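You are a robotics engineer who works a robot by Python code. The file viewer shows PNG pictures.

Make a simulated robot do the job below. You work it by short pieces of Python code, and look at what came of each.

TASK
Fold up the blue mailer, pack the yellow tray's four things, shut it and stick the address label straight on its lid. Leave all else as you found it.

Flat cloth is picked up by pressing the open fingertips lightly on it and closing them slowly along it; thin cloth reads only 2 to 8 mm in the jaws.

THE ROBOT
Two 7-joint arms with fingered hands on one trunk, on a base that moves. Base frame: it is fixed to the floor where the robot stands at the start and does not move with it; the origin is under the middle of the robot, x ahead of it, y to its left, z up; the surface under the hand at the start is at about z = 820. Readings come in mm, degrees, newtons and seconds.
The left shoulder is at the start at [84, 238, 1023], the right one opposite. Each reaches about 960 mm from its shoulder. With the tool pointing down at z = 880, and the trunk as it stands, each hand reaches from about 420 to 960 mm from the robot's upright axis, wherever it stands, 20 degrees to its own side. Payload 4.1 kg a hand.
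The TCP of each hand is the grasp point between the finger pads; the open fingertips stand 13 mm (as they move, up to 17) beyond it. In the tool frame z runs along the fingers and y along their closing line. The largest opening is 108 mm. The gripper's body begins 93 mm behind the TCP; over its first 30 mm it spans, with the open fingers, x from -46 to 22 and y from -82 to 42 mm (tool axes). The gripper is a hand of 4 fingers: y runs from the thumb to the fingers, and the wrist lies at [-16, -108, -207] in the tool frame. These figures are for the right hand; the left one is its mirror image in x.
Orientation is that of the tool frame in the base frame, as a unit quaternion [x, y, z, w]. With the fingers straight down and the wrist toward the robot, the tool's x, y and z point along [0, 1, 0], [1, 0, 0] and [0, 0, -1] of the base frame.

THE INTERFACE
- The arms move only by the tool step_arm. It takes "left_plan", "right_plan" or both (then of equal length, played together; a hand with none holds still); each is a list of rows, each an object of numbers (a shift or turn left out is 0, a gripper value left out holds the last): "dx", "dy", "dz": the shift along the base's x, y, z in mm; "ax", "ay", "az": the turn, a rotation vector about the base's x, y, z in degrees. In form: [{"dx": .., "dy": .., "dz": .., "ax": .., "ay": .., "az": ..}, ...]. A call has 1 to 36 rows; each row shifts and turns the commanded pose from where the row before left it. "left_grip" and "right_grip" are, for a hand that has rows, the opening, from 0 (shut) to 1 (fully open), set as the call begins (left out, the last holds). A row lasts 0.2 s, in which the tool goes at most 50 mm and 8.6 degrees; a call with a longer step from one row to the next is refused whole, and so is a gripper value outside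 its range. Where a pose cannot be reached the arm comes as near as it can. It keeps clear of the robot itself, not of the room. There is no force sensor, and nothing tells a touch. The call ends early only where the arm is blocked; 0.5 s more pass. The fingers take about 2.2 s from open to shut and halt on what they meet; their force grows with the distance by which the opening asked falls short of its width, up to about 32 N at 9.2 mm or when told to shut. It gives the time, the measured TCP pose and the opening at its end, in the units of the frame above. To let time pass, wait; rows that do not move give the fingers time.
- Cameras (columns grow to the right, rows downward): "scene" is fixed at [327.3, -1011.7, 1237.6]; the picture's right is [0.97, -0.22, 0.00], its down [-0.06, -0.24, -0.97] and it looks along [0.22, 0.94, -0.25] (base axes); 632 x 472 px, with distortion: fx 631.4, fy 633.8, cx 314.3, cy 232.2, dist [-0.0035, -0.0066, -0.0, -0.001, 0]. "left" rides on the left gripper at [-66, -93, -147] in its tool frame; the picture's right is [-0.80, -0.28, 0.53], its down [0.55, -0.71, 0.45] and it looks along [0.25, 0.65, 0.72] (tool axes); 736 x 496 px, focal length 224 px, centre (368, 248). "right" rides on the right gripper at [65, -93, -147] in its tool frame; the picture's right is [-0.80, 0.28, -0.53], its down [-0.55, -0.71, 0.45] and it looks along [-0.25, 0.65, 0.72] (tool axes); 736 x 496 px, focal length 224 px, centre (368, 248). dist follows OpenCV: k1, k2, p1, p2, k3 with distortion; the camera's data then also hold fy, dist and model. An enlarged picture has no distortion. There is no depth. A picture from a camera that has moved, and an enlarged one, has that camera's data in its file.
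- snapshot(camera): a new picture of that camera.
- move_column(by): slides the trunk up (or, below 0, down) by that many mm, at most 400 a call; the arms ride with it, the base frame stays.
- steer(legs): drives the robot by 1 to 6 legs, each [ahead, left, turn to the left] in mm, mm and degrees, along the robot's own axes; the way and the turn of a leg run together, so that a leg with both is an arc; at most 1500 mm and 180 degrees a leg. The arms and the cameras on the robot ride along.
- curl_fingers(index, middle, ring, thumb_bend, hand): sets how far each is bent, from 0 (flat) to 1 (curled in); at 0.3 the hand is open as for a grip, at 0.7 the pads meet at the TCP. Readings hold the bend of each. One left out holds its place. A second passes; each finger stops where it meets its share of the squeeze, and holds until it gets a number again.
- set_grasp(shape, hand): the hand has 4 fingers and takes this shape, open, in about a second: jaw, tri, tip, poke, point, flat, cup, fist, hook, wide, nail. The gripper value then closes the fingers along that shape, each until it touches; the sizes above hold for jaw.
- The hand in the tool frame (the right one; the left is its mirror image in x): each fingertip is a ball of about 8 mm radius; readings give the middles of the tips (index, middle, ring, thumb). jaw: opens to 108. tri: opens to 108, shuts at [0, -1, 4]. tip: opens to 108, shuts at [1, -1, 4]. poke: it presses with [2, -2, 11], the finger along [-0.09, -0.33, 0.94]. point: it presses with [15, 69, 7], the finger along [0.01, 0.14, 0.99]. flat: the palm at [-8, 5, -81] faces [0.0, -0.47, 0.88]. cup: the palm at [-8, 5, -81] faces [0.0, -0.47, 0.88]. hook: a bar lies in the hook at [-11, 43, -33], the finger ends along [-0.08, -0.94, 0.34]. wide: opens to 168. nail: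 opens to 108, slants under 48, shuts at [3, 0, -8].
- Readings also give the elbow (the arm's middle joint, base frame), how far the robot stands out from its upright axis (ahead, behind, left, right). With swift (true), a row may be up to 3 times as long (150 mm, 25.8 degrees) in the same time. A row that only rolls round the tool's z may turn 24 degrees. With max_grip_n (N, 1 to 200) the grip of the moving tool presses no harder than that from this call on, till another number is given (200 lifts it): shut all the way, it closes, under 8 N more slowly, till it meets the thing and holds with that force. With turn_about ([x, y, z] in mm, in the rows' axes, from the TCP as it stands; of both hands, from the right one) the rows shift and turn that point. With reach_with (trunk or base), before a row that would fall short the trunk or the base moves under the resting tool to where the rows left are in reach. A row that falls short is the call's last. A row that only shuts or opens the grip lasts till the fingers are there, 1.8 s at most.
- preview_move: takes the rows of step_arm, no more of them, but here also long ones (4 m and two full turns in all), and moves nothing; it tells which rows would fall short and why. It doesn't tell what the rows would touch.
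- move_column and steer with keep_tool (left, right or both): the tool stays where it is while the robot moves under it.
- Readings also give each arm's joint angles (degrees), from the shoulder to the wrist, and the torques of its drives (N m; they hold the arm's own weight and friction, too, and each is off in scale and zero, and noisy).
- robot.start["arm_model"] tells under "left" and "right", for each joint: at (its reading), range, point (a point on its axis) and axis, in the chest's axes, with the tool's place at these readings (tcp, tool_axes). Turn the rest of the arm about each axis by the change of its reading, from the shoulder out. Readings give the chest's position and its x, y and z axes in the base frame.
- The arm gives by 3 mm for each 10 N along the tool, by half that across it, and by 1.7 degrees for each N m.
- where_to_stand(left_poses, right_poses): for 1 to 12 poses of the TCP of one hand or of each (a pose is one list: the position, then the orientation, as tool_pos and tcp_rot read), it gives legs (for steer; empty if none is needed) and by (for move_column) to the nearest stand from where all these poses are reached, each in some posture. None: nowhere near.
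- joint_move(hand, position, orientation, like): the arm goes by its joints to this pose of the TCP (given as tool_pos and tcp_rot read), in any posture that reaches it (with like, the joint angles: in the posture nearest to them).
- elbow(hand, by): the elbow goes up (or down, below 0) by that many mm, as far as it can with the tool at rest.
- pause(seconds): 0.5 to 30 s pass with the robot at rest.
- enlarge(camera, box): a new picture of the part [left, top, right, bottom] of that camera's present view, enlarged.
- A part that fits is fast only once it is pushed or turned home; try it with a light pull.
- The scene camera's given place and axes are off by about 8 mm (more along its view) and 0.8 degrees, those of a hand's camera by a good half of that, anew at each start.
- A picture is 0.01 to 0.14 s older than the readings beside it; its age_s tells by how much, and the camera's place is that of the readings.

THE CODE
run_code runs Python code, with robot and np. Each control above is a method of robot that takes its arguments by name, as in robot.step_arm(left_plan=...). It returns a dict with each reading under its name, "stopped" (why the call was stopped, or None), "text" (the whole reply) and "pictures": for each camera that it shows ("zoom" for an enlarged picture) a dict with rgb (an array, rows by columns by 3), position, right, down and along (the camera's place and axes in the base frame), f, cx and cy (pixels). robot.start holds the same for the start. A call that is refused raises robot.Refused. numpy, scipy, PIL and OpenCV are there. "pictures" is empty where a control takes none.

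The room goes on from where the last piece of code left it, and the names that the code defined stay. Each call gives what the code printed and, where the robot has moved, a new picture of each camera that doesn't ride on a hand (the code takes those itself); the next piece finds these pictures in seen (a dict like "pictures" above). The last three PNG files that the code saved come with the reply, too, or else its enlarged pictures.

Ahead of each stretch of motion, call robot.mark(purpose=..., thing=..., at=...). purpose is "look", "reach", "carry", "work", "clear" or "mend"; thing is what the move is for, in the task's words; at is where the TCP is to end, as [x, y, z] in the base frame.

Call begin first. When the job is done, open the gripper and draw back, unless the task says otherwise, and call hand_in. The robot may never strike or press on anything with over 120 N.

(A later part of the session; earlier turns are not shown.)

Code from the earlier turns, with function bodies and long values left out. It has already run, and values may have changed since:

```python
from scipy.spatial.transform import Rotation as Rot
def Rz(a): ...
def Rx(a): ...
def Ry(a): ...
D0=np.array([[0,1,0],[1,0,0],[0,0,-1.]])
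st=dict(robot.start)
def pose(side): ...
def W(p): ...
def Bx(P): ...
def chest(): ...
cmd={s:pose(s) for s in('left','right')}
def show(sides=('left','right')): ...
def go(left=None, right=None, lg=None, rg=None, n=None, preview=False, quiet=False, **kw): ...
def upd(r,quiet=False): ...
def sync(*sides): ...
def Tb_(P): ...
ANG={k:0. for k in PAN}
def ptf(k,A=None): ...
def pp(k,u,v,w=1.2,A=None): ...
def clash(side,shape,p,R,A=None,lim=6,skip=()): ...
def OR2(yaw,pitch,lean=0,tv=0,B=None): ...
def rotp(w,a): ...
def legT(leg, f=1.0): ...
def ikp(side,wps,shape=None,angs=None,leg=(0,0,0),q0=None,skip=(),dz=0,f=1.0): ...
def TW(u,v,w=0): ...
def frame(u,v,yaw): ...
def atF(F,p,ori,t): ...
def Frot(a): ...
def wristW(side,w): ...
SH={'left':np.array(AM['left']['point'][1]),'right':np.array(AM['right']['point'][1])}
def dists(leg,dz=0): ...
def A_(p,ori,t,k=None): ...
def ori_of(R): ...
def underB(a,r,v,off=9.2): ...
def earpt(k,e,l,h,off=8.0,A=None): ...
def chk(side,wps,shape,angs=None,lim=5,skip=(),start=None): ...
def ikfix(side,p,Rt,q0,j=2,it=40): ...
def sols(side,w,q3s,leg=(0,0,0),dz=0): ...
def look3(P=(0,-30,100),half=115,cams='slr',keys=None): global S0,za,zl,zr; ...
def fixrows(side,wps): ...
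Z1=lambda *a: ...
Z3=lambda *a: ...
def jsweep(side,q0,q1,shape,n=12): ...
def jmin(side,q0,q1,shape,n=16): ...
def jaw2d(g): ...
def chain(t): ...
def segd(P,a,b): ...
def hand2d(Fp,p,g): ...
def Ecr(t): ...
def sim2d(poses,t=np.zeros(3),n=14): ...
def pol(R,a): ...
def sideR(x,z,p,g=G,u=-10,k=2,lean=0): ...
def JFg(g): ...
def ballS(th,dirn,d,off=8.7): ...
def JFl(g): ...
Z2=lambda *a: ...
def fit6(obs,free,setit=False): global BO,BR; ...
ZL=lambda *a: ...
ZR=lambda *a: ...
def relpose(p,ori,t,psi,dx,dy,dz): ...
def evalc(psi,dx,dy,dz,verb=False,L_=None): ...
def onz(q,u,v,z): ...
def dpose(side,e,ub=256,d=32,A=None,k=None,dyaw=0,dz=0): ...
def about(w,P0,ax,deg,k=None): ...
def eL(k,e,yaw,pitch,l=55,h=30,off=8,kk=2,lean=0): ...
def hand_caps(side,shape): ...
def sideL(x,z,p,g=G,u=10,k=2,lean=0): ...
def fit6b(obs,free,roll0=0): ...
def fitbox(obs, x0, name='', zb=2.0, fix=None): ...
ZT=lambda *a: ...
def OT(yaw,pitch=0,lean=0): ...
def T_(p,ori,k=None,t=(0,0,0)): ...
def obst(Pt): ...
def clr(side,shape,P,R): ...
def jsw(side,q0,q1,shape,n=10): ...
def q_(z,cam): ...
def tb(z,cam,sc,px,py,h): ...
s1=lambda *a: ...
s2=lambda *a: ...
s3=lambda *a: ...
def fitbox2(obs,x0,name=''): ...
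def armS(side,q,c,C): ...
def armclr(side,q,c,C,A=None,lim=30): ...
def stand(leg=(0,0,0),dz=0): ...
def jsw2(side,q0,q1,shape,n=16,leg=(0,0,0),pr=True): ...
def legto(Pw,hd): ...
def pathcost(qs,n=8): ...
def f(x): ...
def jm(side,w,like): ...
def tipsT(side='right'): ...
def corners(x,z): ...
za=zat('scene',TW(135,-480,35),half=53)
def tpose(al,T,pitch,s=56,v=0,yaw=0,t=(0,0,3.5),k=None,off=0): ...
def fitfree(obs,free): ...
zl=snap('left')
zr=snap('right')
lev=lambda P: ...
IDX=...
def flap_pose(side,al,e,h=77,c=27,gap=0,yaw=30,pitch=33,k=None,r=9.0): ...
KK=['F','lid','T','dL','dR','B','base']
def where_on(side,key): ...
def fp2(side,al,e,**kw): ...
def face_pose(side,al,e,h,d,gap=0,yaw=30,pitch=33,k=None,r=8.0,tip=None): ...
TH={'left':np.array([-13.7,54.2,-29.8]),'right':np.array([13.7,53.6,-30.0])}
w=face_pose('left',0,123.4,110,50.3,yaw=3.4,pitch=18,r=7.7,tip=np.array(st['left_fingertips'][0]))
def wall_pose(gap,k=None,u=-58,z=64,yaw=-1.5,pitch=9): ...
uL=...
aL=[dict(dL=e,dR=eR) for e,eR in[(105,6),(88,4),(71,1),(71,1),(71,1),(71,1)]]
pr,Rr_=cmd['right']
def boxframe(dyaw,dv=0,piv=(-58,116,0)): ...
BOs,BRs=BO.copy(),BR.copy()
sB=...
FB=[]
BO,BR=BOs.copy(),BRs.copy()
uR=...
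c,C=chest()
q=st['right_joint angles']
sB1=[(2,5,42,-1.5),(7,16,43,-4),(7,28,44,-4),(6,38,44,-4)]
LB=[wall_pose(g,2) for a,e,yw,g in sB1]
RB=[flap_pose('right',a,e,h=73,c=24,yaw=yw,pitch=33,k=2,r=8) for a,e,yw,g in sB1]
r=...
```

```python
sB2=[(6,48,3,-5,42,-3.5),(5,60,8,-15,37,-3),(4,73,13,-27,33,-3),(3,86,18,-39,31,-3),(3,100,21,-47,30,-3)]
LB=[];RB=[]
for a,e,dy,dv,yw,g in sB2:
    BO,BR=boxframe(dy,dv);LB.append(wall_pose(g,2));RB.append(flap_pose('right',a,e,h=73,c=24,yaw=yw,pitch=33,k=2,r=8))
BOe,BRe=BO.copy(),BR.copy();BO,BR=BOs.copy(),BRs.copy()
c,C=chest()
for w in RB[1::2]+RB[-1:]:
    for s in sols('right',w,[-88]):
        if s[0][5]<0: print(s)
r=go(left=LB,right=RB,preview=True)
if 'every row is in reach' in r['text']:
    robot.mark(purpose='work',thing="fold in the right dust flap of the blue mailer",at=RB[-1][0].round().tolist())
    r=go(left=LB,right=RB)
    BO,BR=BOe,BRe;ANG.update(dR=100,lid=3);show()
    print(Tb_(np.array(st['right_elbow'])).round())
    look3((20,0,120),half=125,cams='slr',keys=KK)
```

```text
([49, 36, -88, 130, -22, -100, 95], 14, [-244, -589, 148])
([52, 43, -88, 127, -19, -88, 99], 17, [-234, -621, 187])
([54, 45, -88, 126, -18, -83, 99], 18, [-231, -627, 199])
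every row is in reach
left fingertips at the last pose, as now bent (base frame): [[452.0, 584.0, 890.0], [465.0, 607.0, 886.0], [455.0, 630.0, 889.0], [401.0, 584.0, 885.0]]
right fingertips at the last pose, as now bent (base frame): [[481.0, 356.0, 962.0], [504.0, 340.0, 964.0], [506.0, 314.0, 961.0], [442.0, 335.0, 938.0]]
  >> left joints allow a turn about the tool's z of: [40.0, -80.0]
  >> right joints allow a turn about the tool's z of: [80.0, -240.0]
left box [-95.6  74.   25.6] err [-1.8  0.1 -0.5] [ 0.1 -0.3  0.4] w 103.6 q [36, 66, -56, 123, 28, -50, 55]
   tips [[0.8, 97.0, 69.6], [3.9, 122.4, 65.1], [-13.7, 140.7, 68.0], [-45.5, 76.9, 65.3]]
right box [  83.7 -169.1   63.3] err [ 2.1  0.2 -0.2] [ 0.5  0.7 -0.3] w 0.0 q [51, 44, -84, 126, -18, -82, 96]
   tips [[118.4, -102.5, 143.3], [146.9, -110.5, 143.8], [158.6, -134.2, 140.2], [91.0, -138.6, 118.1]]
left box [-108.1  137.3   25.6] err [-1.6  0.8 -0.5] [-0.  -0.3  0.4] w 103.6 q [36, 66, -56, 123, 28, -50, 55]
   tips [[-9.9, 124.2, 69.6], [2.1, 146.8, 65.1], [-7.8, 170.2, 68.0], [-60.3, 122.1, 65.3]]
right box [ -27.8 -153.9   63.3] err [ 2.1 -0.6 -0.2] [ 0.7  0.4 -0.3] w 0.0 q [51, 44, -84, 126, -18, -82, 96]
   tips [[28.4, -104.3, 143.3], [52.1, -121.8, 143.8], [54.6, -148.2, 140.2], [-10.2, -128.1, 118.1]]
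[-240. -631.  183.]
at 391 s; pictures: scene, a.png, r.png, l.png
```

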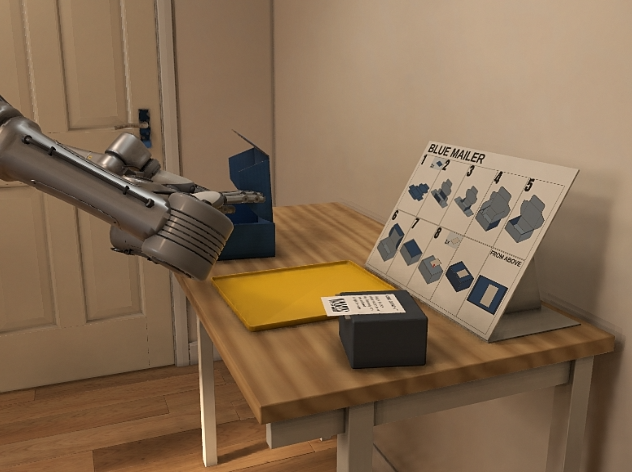

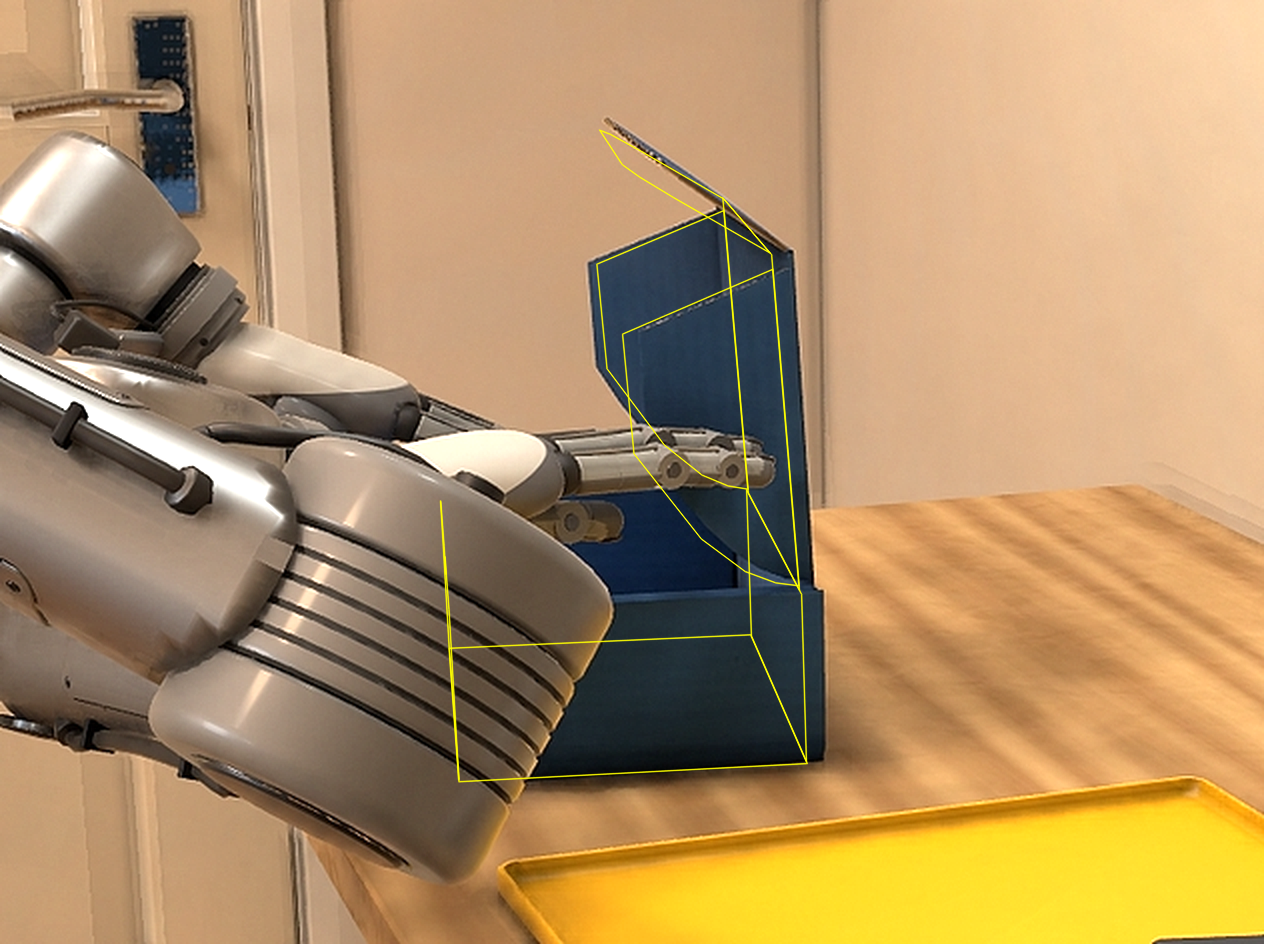

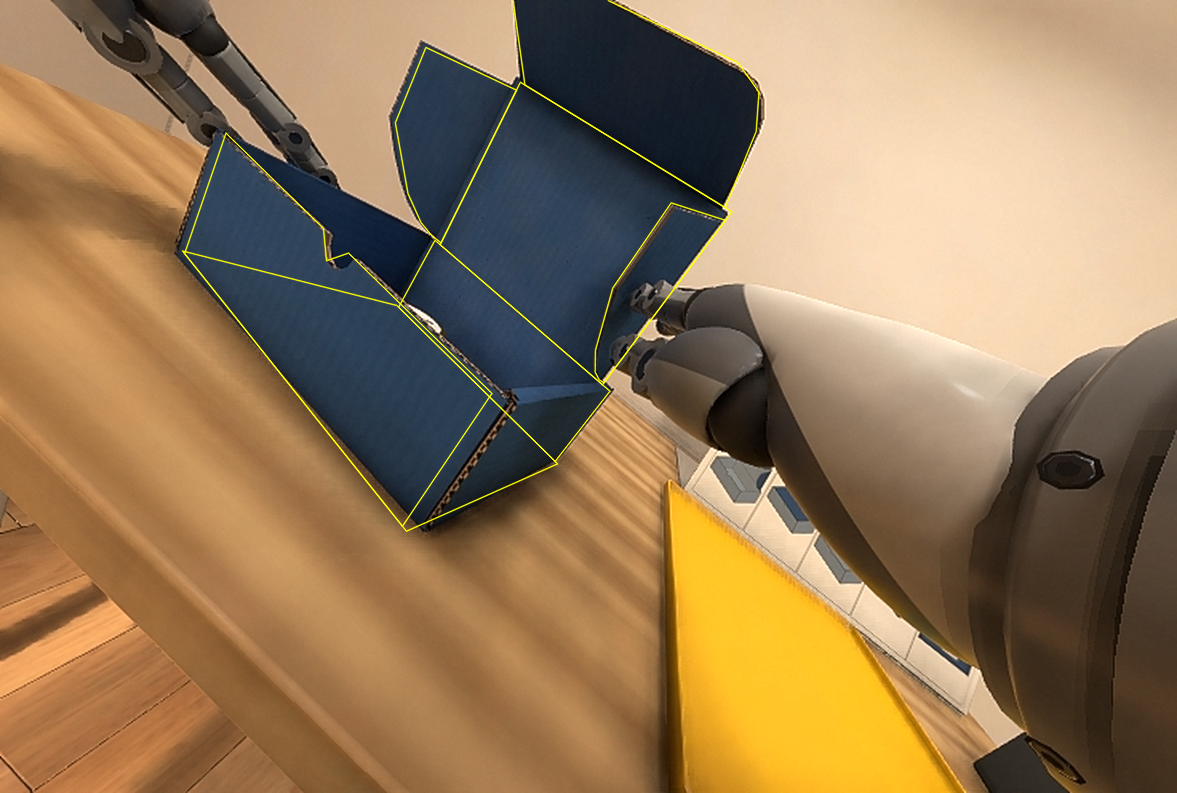

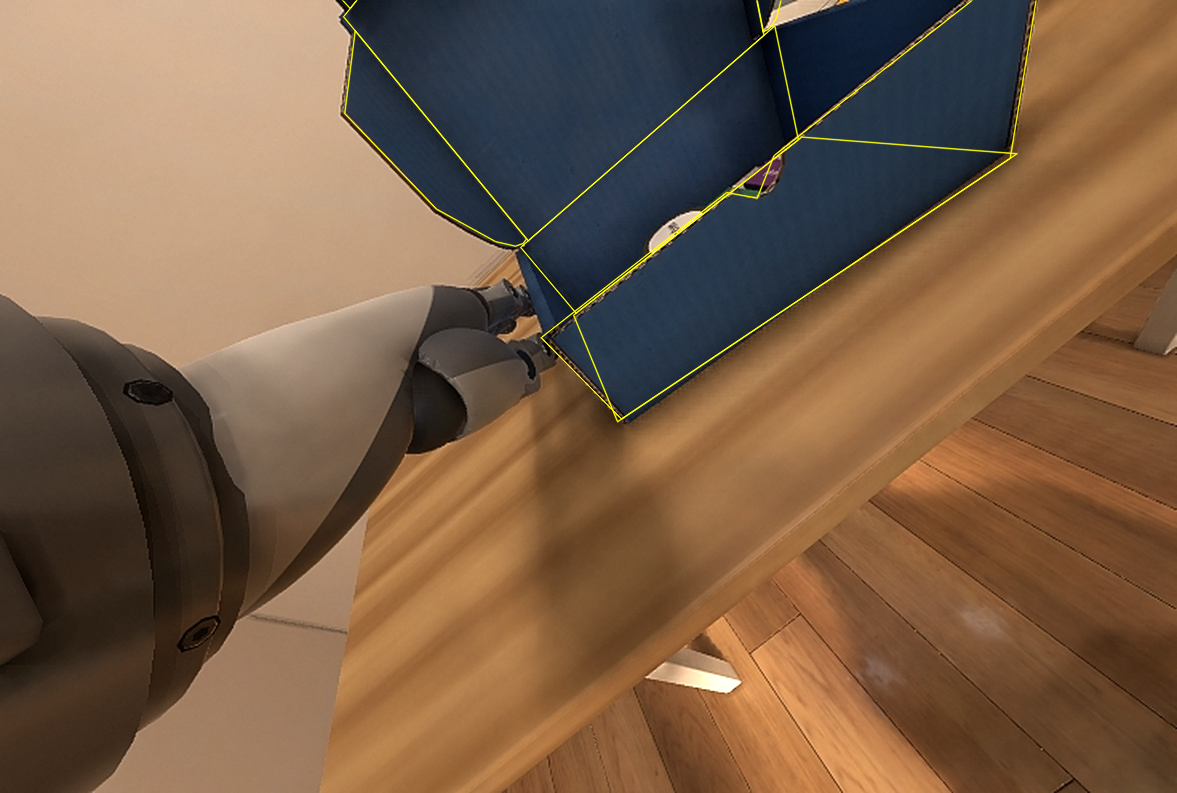

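```python
ob=[(za,'scene',2.0,826,760,'base',77,-116,0),(za,'scene',2.0,793,252,'lid',302,-105,0),(za,'scene',2.0,588,263,'dL',271.8,171.9,1.2),(za,'scene',2.0,638,333,'dR',271.8,-171.9,0),(za,'scene',2.0,606,120,'T',373,77,0),
(zr,'right',1.6,428,531,'base',-77,-116,0),(zr,'right',1.6,557,462,'base',77,-116,0),(zr,'right',1.6,176,252,'base',-77,116,0),(zr,'right',1.6,422,42,'dL',271.8,171.9,0),(zr,'right',1.6,390,118,'dL',219,171.9,0),(zr,'right',1.6,671,205,'dR',271.8,-171.9,1.2),(zr,'right',1.6,729,212,'lid',302,-105,0),
(zl,'left',1.6,626,422,'base',-77,116,0),(zl,'left',1.6,1012,152,'base',-77,-116,0),(zl,'left',1.6,342,113,'dL',271.8,171.9,0),(zl,'left',1.6,435,212,'dL',219,171.9,0)]
fit6(ob,['lid','dL','dR','T','B'],setit=True)
print(Tb_(BO),np.degrees(np.arctan2(BR[1,0],BR[0,0]))-9.15);show()
where_on('right','dR')
c,C=chest();print('shoulders',[Bx(c+C@SH[s]).round() for s in('left','right')])
for g in(0.5,0.6,0.7,0.8,1.0):
    Fg,Tg=jaw2d(g);print(g,np.round(Fg).tolist(),np.round(Tg).tolist())
print(st['clock'])
```

```text
shift [ 2.3 -0.7  2.8] roll,pitch,dz [-0.1  0.2  0.2] {'lid': 2.2, 'dL': 71.5, 'dR': 101.5, 'T': 51.6, 'B': 91.3} res [0.9 0.7 0.6 0.7 0.8 1.2 1.3 0.7 0.2 0.2 0.4 1.2 0.1 1.7 0.3 0.7]
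[-27.42124412 -68.37378821   0.        ] -7.972799409396804
left box [-103.7  143.1   25.6] err [-1.6  0.9 -0.5] [-0.  -0.3  0.4] w 103.6 q [36, 66, -56, 123, 28, -50, 55]
   tips [[-6.2, 125.3, 69.6], [6.9, 147.3, 65.1], [-1.8, 171.1, 68.0], [-56.7, 125.6, 65.3]]
right box [ -37.5 -151.6   63.3] err [ 2.  -0.7 -0.2] [ 0.7  0.4 -0.3] w 0.0 q [51, 44, -84, 126, -18, -82, 96]
   tips [[21.0, -104.7, 143.3], [43.9, -123.4, 143.8], [45.1, -149.9, 140.2], [-18.7, -126.7, 118.1]]
right c 0 h,d,w 68.5 48.5 -8.5
right c 15 h,d,w 71.9 59.0 -18.7
right c 27 h,d,w 74.7 67.3 -26.9
right c 40 h,d,w 77.6 76.4 -35.7
shoulders [array([-609.,  -25.,  349.]), array([-457., -470.,  370.])]
0.5 [[38.0, -90.0], [56.0, -42.0], [48.0, -12.0], [35.0, 7.0]] [[-38.0, -100.0], [-44.0, -48.0], [-42.0, -17.0], [-35.0, 5.0]]
0.6 [[38.0, -90.0], [58.0, -43.0], [52.0, -13.0], [40.0, 7.0]] [[-38.0, -100.0], [-46.0, -48.0], [-46.0, -17.0], [-40.0, 5.0]]
0.7 [[38.0, -90.0], [61.0, -44.0], [56.0, -14.0], [46.0, 7.0]] [[-38.0, -100.0], [-47.0, -49.0], [-49.0, -18.0], [-45.0, 4.0]]
0.8 [[38.0, -90.0], [63.0, -45.0], [60.0, -15.0], [51.0, 6.0]] [[-38.0, -100.0], [-49.0, -49.0], [-53.0, -18.0], [-51.0, 4.0]]
1.0 [[38.0, -90.0], [68.0, -48.0], [68.0, -18.0], [62.0, 4.0]] [[-38.0, -100.0], [-52.0, -50.0], [-60.0, -19.0], [-61.0, 2.0]]
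391.3
at 391 s; pictures: none, as the robot has not moved
```

```python
sync('left','right');ANG.update(lid=0.5)
GJ=0.59;TJ=np.array([-4,-40.,3.]);IJ=np.array([8.5,40,4.6])
def corner(al,n,v,h=113,yaw=40,follow=1.0,k=None,p0=0):
    A=dict(ANG,lid=al);ab=(al+ANG['B']-90)*follow+p0
    w=A_(pp('lid',153+h,v,n,A),(yaw,0,-ab),TJ);return w if k is None else w+(k,)
def lidc(P,al):
    Rk,tk=ptf('lid',dict(ANG,lid=al));x=Rk.T@(Bx(P)-tk);return np.round([x[0]-153,x[2],x[1]],1)
c,C=chest()
# release and stand-off
uR=[face_pose('right',2,84,68.5,48.5,yaw=28,pitch=33,k=2),face_pose('right',1,66,68.5,48.5,yaw=30,pitch=31,k=2),face_pose('right',1,46,70,48,yaw=33,pitch=28,gap=3,k=2),A_((72,-178,160),(36,18,0),IDX['right'][1],2),corner(0.5,36,-232,k=3)]
print('R release');chk('right',uR,'flat',angs=[dict(dR=e) for e in(84,66,48,45,45)],lim=12)
print('  jaw there:',clash('right',1.0,*uR[-1][:2],dict(ANG,dR=40),lim=30))
uL=[cmd['left']+(5,),wall_pose(14,1,z=70),A_((-30,150,120),(-10,14,0),TH['left'],2),face_pose('left',0.5,71,110,28,yaw=18,pitch=18,gap=14,k=3)]
print('L');chk('left',uL,'flat',angs=[dict(dR=45)],lim=12)
sC=[(0.5,36,-165,48,71),(0.5,37,-140,62,76),(0.5,39,-122,79,86),(0.5,40.5,-108,98,97),(12,41,-108,98,97),(24,41,-108,98,97),(36,41,-108,97,96),(46,41,-109,96,95),(55,41,-110,95,94)]
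RC=[corner(a,n,v,k=2) for a,n,v,eR,eL in sC];LC=[face_pose('left',a,eL,110,28,yaw=18,pitch=18,k=2) for a,n,v,eR,eL in sC];AC=[dict(lid=a,dR=eR,dL=eL) for a,n,v,eR,eL in sC]
print('R');chk('right',RC,GJ,angs=AC,lim=12,start=uR[-1][:2]);print('L');chk('left',LC,'flat',angs=AC,lim=8,start=uL[-1][:2])
print('index in lid frame (h,n,v)',[lidc(w[0]+w[1]@IJ,s_[0]).tolist() for w,s_ in zip(RC,sC)][2:6])
for side,ws in(('right',[uR[-1],RC[3],RC[6],RC[8]]),('left',[uL[-1],LC[6],LC[8]])):
    for w in ws:
        for s in sols(side,w,[-75] if side=='right' else [-55]):
            if s[0][5]<0: print(side,s,armclr(side,s[0],c,C,lim=40))
```

```text
R release
0 [ -35 -164   64] wr 371 index/dR:-2
1 [ -27 -182   68] wr 365 index/dR:-2
2 [ -14 -201   74] wr 366 index/dR:-1
3 [   6 -242  102] wr 373 index/dR:5
4 [  64 -203  194] wr 481 
  jaw there: 
L
0 [-104  143   26] wr 436 thumb/F:5 index/eFL:0 thumb/eFL:2 index/eBL:8 index/SL:-2 thumb/SL:0 index/sL:-0 thumb/sL:6 index/IL:5 thumb/IL:7
1 [-106  153   32] wr 434 thumb/F:11 index/eFL:8 thumb/eFL:9 index/SL:5 thumb/SL:6 index/sL:6 thumb/sL:9 index/IL:12
2 [-72 171  78] wr 465 index/dL:8
3 [-29 176 130] wr 506 index/dL:8
R
0 [  64 -136  194] wr 510 index/lid:9 index/dR:9 thumb/dR:11
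1 [  63 -111  194] wr 522 index/lid:8 index/dR:11 thumb/dR:4
2 [ 61 -93 194] wr 530 index/lid:6 thumb/dR:-0 thumb/T:5
3 [ 60 -79 193] wr 537 index/lid:4 thumb/T:-7 thumb/dR:-1
4 [ 37 -79 188] wr 486 index/lid:4 thumb/T:-7 thumb/dR:-1
5 [ 14 -79 178] wr 444 index/lid:4 thumb/T:-7 thumb/dR:-1
6 [ -5 -79 163] wr 418 index/lid:4 thumb/T:-7 thumb/dR:-2
7 [-19 -80 148] wr 411 index/lid:4 thumb/T:-7 thumb/dR:-2
8 [-28 -81 133] wr 417 index/lid:4 thumb/T:-6 thumb/dR:-1
L
0 [-34 163 129] wr 495 index/dL:-2 thumb/dL:1
1 [-35 160 129] wr 493 index/dL:-2 thumb/dL:3
2 [-38 156 129] wr 489 index/dL:-2 thumb/dL:7
3 [-39 150 129] wr 485 index/dL:-2
4 [-61 150 121] wr 468 index/dL:-2
5 [-80 150 107] wr 453 index/dL:-2
6 [-97 151  90] wr 443 index/dL:-2
7 [-107  151   74] wr 439 index/dL:-2
8 [-114  152   58] wr 438 index/dL:-2
index in lid frame (h,n,v) [[111.4, -14.2, -61.0], [111.4, -12.7, -47.0], [111.4, -12.2, -47.0], [111.4, -12.2, -47.0]]
right ([80, 61, -75, 117, 60, -62, 59], 27, [-214, -665, 395]) 
right ([84, 44, -75, 104, 58, -67, 63], 40, [-169, -553, 380]) 
right ([64, 33, -75, 120, 0, -91, 65], 24, [-189, -532, 228]) 
right ([48, 25, -75, 114, -34, -88, 54], 27, [-246, -521, 119]) 
left ([50, 70, -55, 112, 58, -34, 27], 32, [-486, 342, 298]) 
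left ([39, 75, -55, 123, 41, -31, 40], 21, [-537, 357, 284]) 
left ([34, 74, -55, 122, 35, -28, 42], 22, [-554, 358, 268])
at 391 s; pictures: none, as the robot has not moved
```

```python
GJ=0.58;TJ=np.array([-4,-39.5,3.]);IJ=np.array([8.5,39.5,4.6])
def corner(al,n,v,h=109,yaw=38,follow=0.85,k=None,pitch=14,tv=8):
    A=dict(ANG,lid=al);ab=(al+ANG['B']-90)*follow
    R=BR@Ry(-ab)@Rx(tv)@Rz(yaw)@Ry(-pitch)@D0
    w=(W(pp('lid',153+h,v,n,A))-R@TJ,R);return w if k is None else w+(k,)
sC=[(0.5,36,-165,48,71),(0.5,37,-140,62,76),(0.5,39,-122,79,86),(0.5,41.5,-108,98,97),(12,42,-108,98,97),(24,42,-108,98,97),(36,42,-108,97,96),(46,42,-109,96,95),(55,42,-110,95,94)]
RC=[corner(a,n,v,k=2) for a,n,v,eR,eL in sC];AC=[dict(lid=a,dR=eR,dL=eL) for a,n,v,eR,eL in sC]
uR[-1]=corner(0.5,34,-228,k=3)
print('R release');chk('right',uR,'flat',angs=[dict(dR=e) for e in(84,66,48,45,45)],lim=12)
print('  jaw there:',clash('right',1.0,*uR[-1][:2],dict(ANG,dR=35),lim=30))
print('R');chk('right',RC,GJ,angs=AC,lim=14,start=uR[-1][:2])
print('index in lid frame (h,n,v)',[lidc(w[0]+w[1]@IJ,s_[0]).tolist() for w,s_ in zip(RC,sC)])
for w in [uR[-1],RC[3],RC[6],RC[8]]:
    for s in sols('right',w,[-80]):
        if s[0][5]<0: print(s,armclr('right',s[0],c,C,lim=50))
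```

```text
R release
0 [ -35 -164   64] wr 371 index/dR:-2
1 [ -27 -182   68] wr 365 index/dR:-2
2 [ -14 -201   74] wr 366 index/dR:-1
3 [   6 -242  102] wr 373 index/dR:5
4 [  65 -204  203] wr 428 
  jaw there: 
R
0 [  63 -141  202] wr 450 index/lid:10 index/dR:10 thumb/dR:12
1 [  62 -116  202] wr 461 index/lid:8 index/T:12 index/dR:9 thumb/dR:4
2 [ 60 -98 202] wr 468 index/lid:6 index/T:10 thumb/dR:-1
3 [ 58 -84 202] wr 473 index/lid:4 index/T:8 thumb/dR:-2
4 [ 33 -84 196] wr 435 index/lid:4 index/T:8 thumb/dR:-2
5 [ 11 -84 184] wr 406 index/lid:4 index/T:9 thumb/dR:-1
6 [ -9 -84 168] wr 392 index/lid:5 index/T:11 thumb/dR:-2
7 [-23 -85 152] wr 393 index/lid:5 index/T:12 thumb/dR:-2
8 [-32 -86 135] wr 403 index/lid:6 index/T:13 thumb/dR:-2
index in lid frame (h,n,v) [[134.1, -17.1, -110.7], [134.1, -16.1, -85.7], [134.1, -14.1, -67.7], [134.1, -11.6, -53.7], [132.5, -11.9, -53.7], [130.8, -12.6, -53.7], [129.1, -13.2, -53.7], [127.6, -13.7, -54.7], [126.3, -14.2, -55.7]]
([74, 68, -80, 124, 29, -47, 83], 20, [-245, -712, 379]) 
([79, 51, -80, 114, 30, -56, 85], 30, [-185, -607, 360]) 
([60, 41, -80, 122, -18, -76, 80], 22, [-204, -589, 224]) 
([48, 35, -80, 115, -44, -74, 75], 29, [-244, -584, 145])
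at 391 s; pictures: none, as the robot has not moved
```

```python
robot.mark(purpose='reach',thing="corner of the blue mailer's lid and its dust flaps",at=RC[3][0].round().tolist())
wR=fixrows('right',uR);wL=fixrows('left',uL);print(sum(w[2] for w in wR),sum(w[2] for w in wL))
r=go(left=wL,right=wR)
if not r['stopped']:
    r=upd(robot.set_grasp(shape='jaw',hand='right'));show(['right'])
ANG.update(lid=0.5,dR=45,dL=71)
look3((20,0,130),half=125,cams='slr',keys=KK)
```

```text
11 11
  >> left joints allow a turn about the tool's z of: [10.0, -140.0]
  >> right joints allow a turn about the tool's z of: [110.0, -40.0]
left box [-27.6 176.2 130.4] err [1.9 0.4 0.8] [ 0.2  0.1 -0.4] w 0.0 q [52, 72, -58, 113, 58, -32, 29]
   tips [[55.3, 134.9, 186.7], [73.8, 154.5, 185.7], [71.0, 179.8, 187.2], [8.1, 148.7, 175.4]]
right box [  64.5 -202.3  201.2] err [-0.7  1.4 -1.3] [-0.4 -0.1  0.5] w 0.0 q [73, 69, -78, 125, 30, -48, 81]
   tips [[129.4, -140.9, 262.8], [153.1, -150.8, 259.4], [159.4, -176.6, 256.6], [88.8, -169.3, 249.1]]
right box [  64.3 -202.8  201.5] err [-0.8  0.9 -1. ] [-0.3 -0.4  0.6] w 105.4 q [73, 69, -78, 125, 29, -48, 81]
   tips [[107.1, -158.6, 221.5], [120.1, -173.4, 218.8], [131.4, -187.6, 222.9], [27.0, -239.3, 178.3]]
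at 395 s; pictures: scene, a.png, r.png, l.png
```

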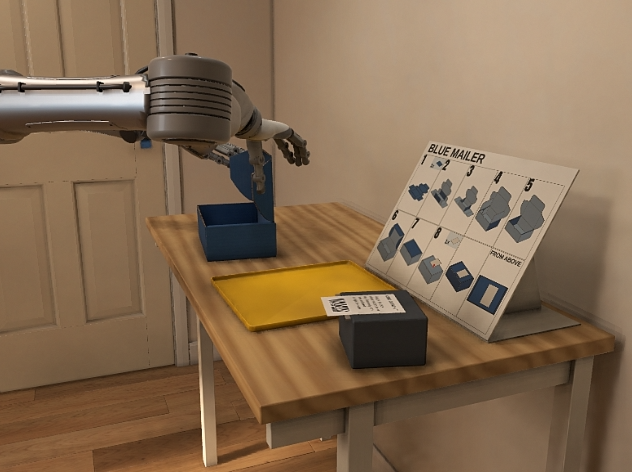

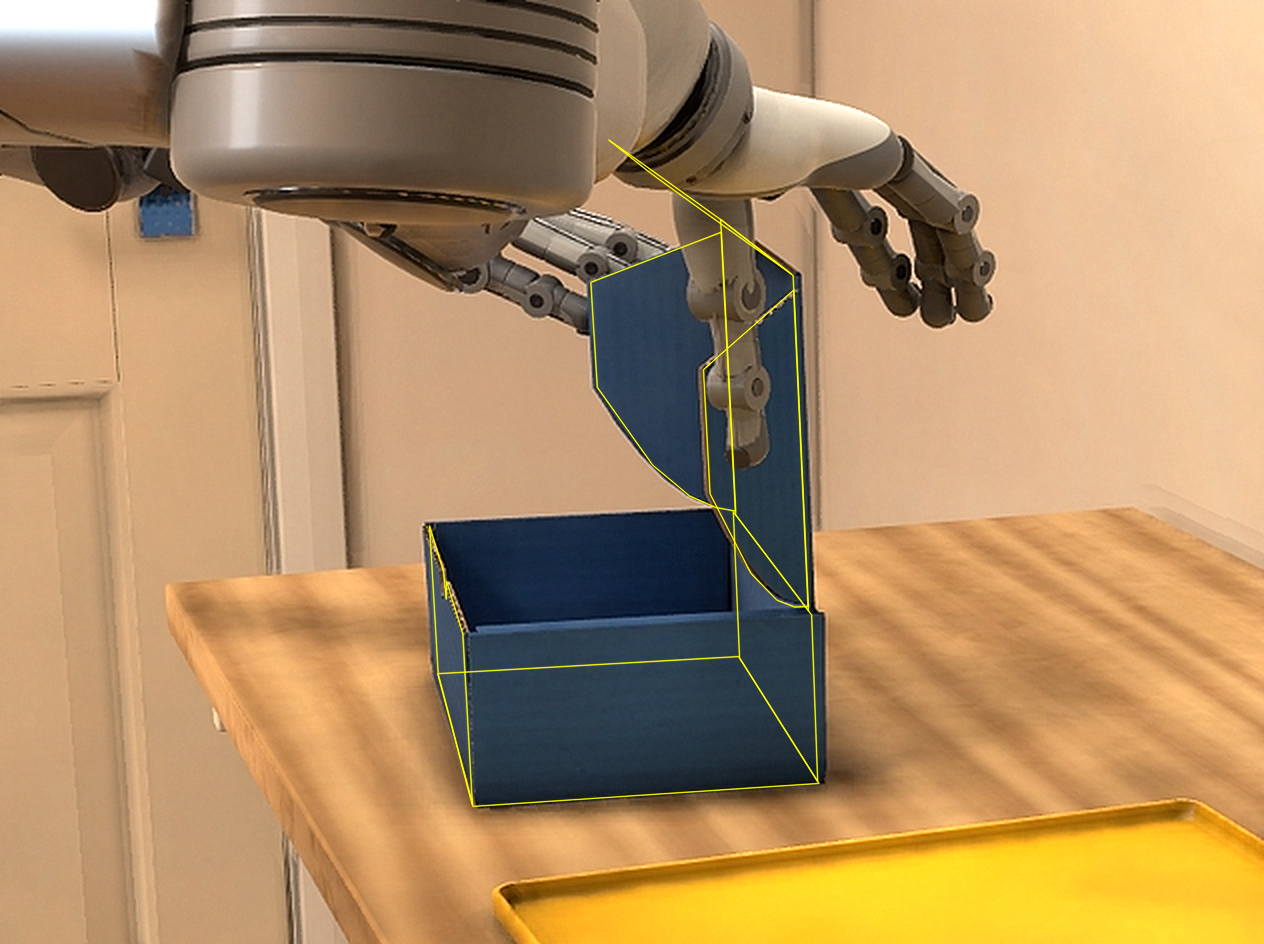

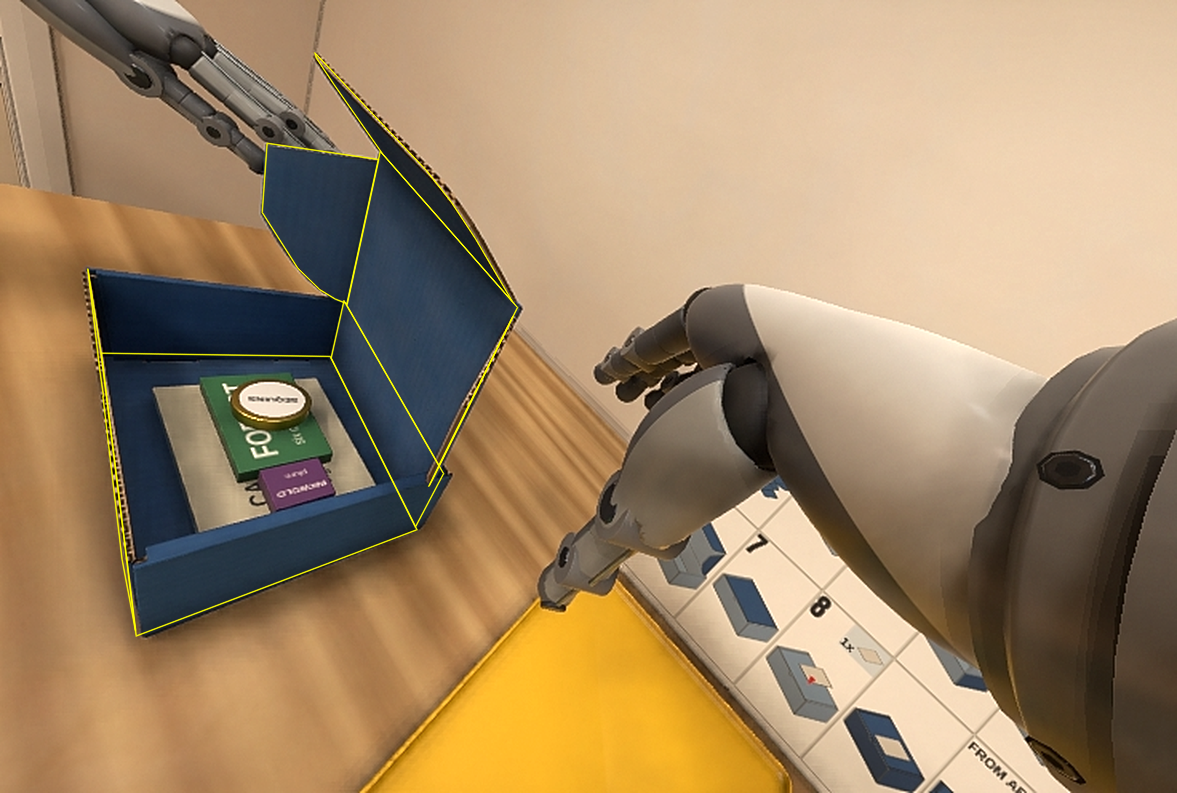

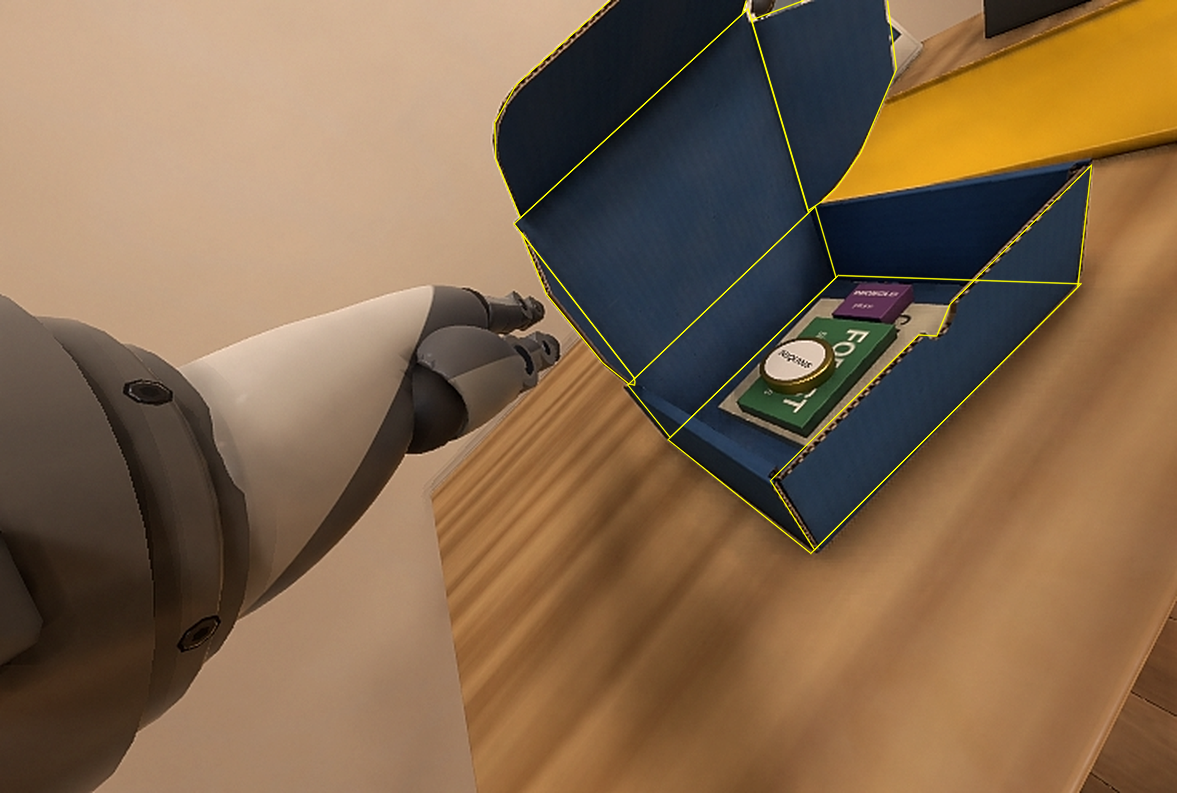

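```python
sync('left','right');GJ=0.56;TJ=np.array([-4,-38.5,3.]);IJ=np.array([8.5,38.5,4.6])
sC1=[(0.5,35,-168,45,66,5),(0.5,37,-142,60,74,2),(0.5,39,-122,79,86,2),(0.5,41,-107.5,98,98,2)]
RC=[corner(a,n,v,k=k) for a,n,v,eR,eL,k in sC1];LC=[face_pose('left',a,eL,110,28,yaw=18,pitch=18,k=k,gap=(4 if eL<70 else 0)) for a,n,v,eR,eL,k in sC1]
robot.mark(purpose='work',thing="hold the blue mailer's dust flaps in",at=RC[-1][0].round().tolist())
r=go(left=LC,right=RC,rg=GJ,max_grip_n=25)
ANG.update(lid=0.5,dR=98,dL=98)
p,R=pose('right');print(st['right_fingertips'],[lidc(p+R@np.array(t),0.5).tolist() for t in st['right_fingertips']])
look3((20,0,130),half=125,cams='slr',keys=KK)
```

```text
>> left joints allow a turn about the tool's z of: [10.0, -140.0]
  >> right joints allow a turn about the tool's z of: [110.0, -50.0]
left box [-38.2 150.8 130.1] err [1.3 0.9 0.8] [0.  0.2 0.3] w 103.8 q [50, 71, -56, 117, 51, -36, 35]
   tips [[45.4, 110.8, 189.8], [63.5, 130.5, 185.3], [60.5, 155.8, 186.7], [-3.9, 124.6, 174.2]]
right box [ 57.8 -83.9 202.3] err [ 0.4 -0.2  0.3] [-0.1 -0.3  0.1] w 61.4 q [79, 51, -80, 116, 29, -56, 85]
   tips [[81.8, -53.8, 211.4], [93.5, -69.8, 210.6], [103.8, -83.4, 213.1], [31.7, -108.6, 185.6]]
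[[9.4, 38.1, 5.2], [-10.4, 37.7, 4.1], [-27.2, 38.7, 0.1], [-4.5, -39.2, 3.0]] [[133.3, -10.1, -53.8], [132.0, -21.8, -69.8], [134.3, -32.2, -83.4], [109.0, 40.7, -108.6]]
at 398 s; pictures: scene, a.png, r.png, l.png
```

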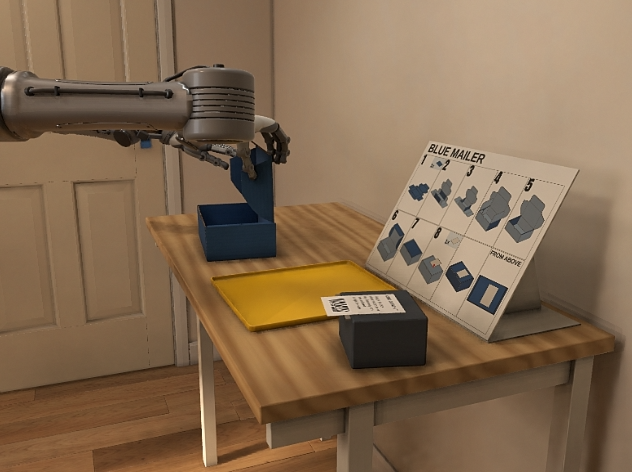

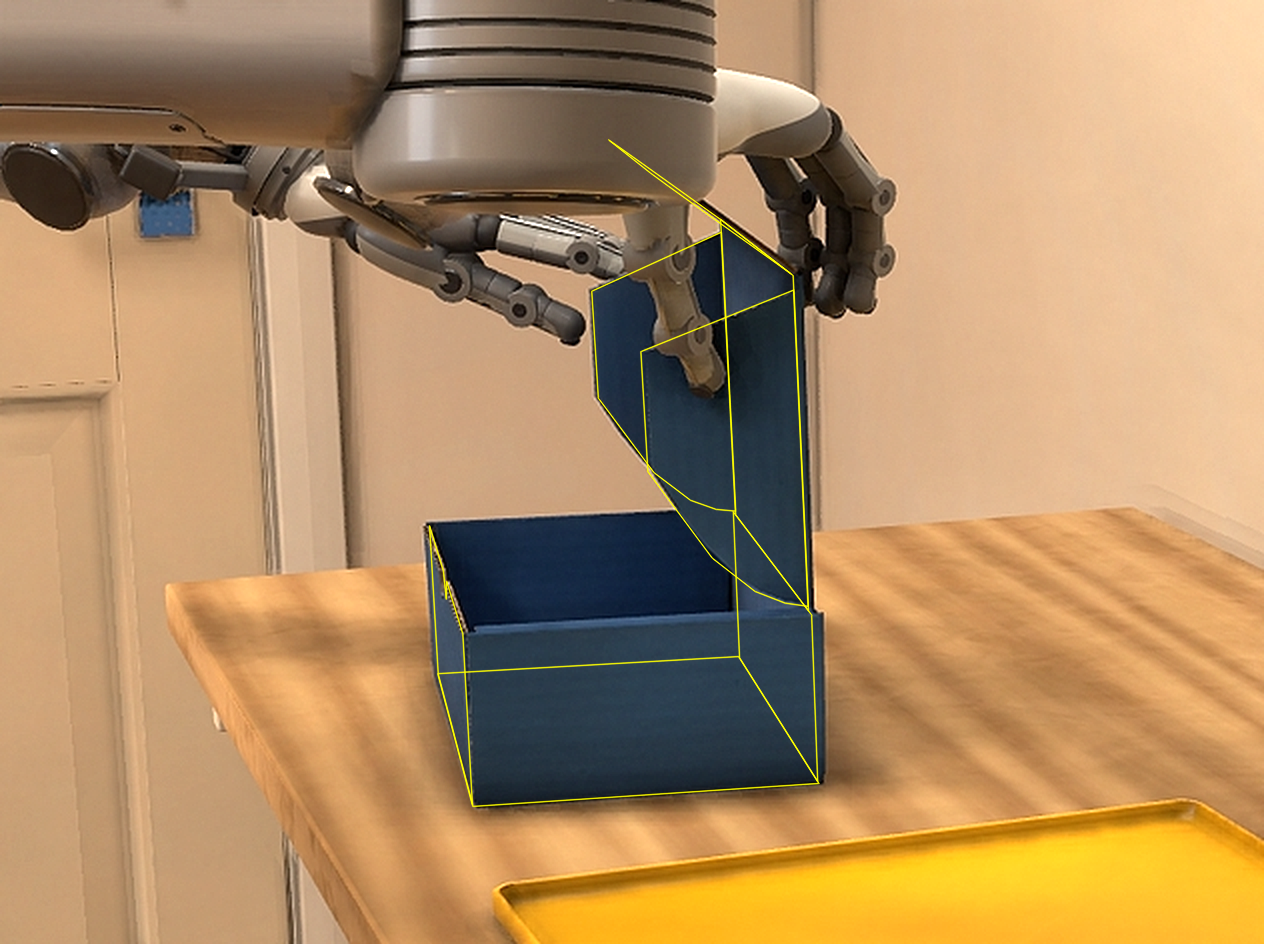

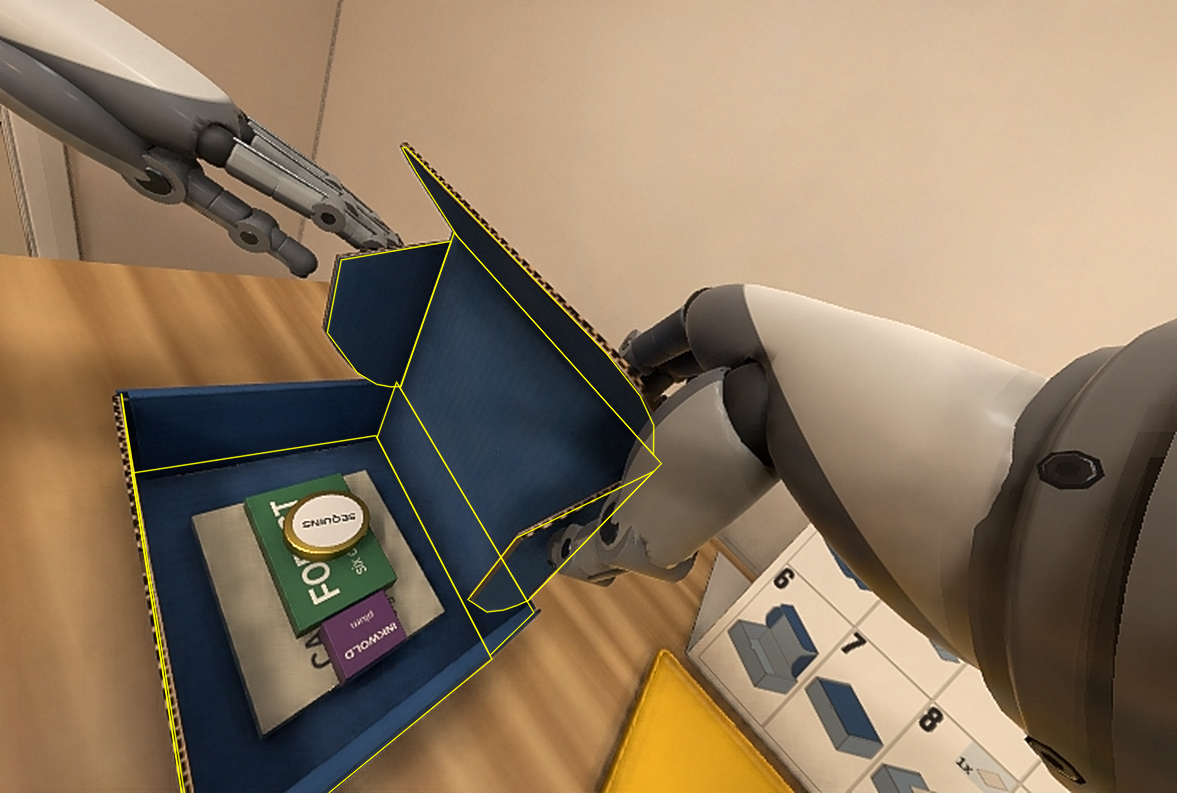

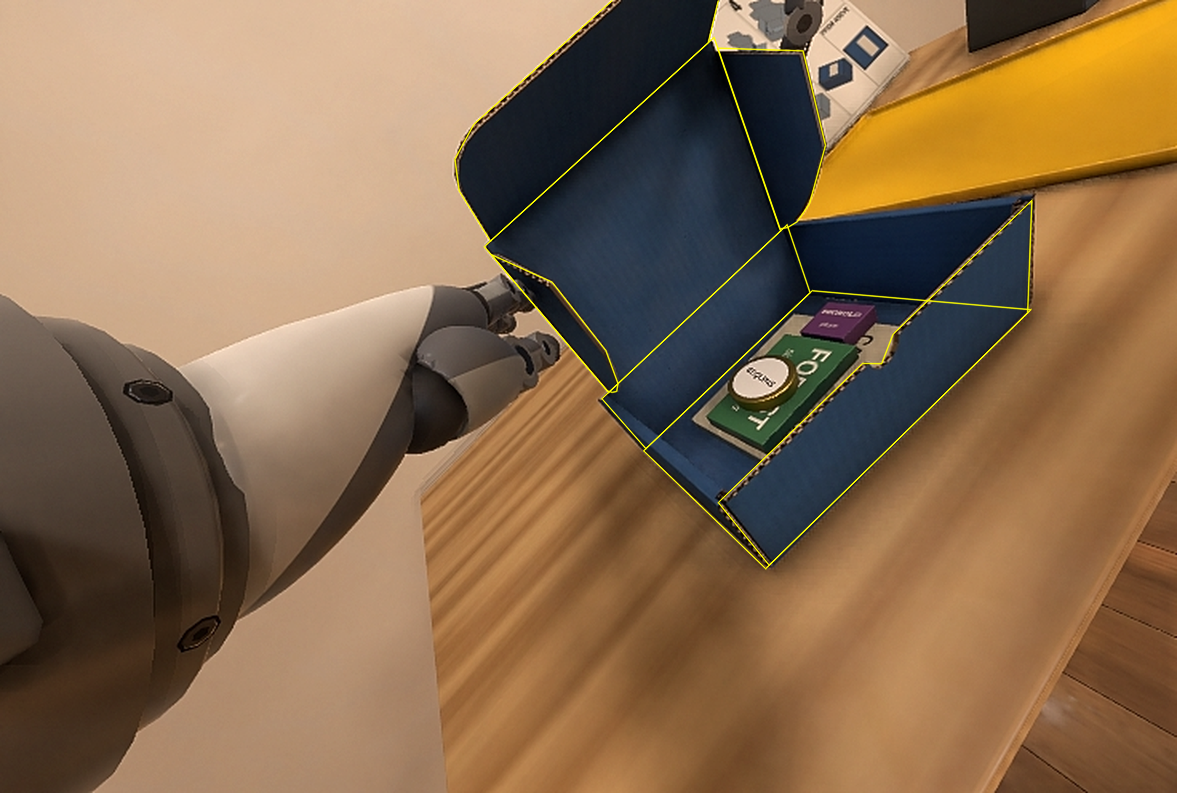

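```python
sD=[(7,41,-107.5,98),(14,41,-107.5,98),(21,41,-107.5,98)]
RD=[corner(a,n,v,k=2) for a,n,v,eL in sD];LD=[face_pose('left',a,eL,110,28,yaw=18,pitch=18,k=2) for a,n,v,eL in sD]
robot.mark(purpose='work',thing="bring down the blue mailer's lid",at=corner(55,41,-109)[0].round().tolist())
r=go(left=LD,right=RD)
ANG.update(lid=20)
look3((20,0,130),half=125,cams='slr',keys=KK)
```

```text
>> left joints allow a turn about the tool's z of: [10.0, -130.0]
  >> right joints allow a turn about the tool's z of: [60.0, -220.0]
left box [-75.3 150.7 110.9] err [ 0.3  0.8 -0.1] [0.  0.1 0. ] w 0.0 q [43, 74, -55, 122, 45, -33, 38]
   tips [[6.1, 110.5, 166.5], [26.2, 130.0, 166.4], [23.2, 155.4, 167.8], [-41.2, 124.4, 155.1]]
right box [ 16.3 -83.7 188.7] err [-0.   0.1  1.6] [ 0.2  0.1 -0.1] w 59.9 q [73, 48, -84, 123, 2, -70, 90]
   tips [[38.2, -53.3, 206.4], [48.1, -69.7, 207.2], [57.1, -83.5, 212.6], [-3.4, -107.1, 165.3]]
at 400 s; pictures: scene, a.png, r.png, l.png
```

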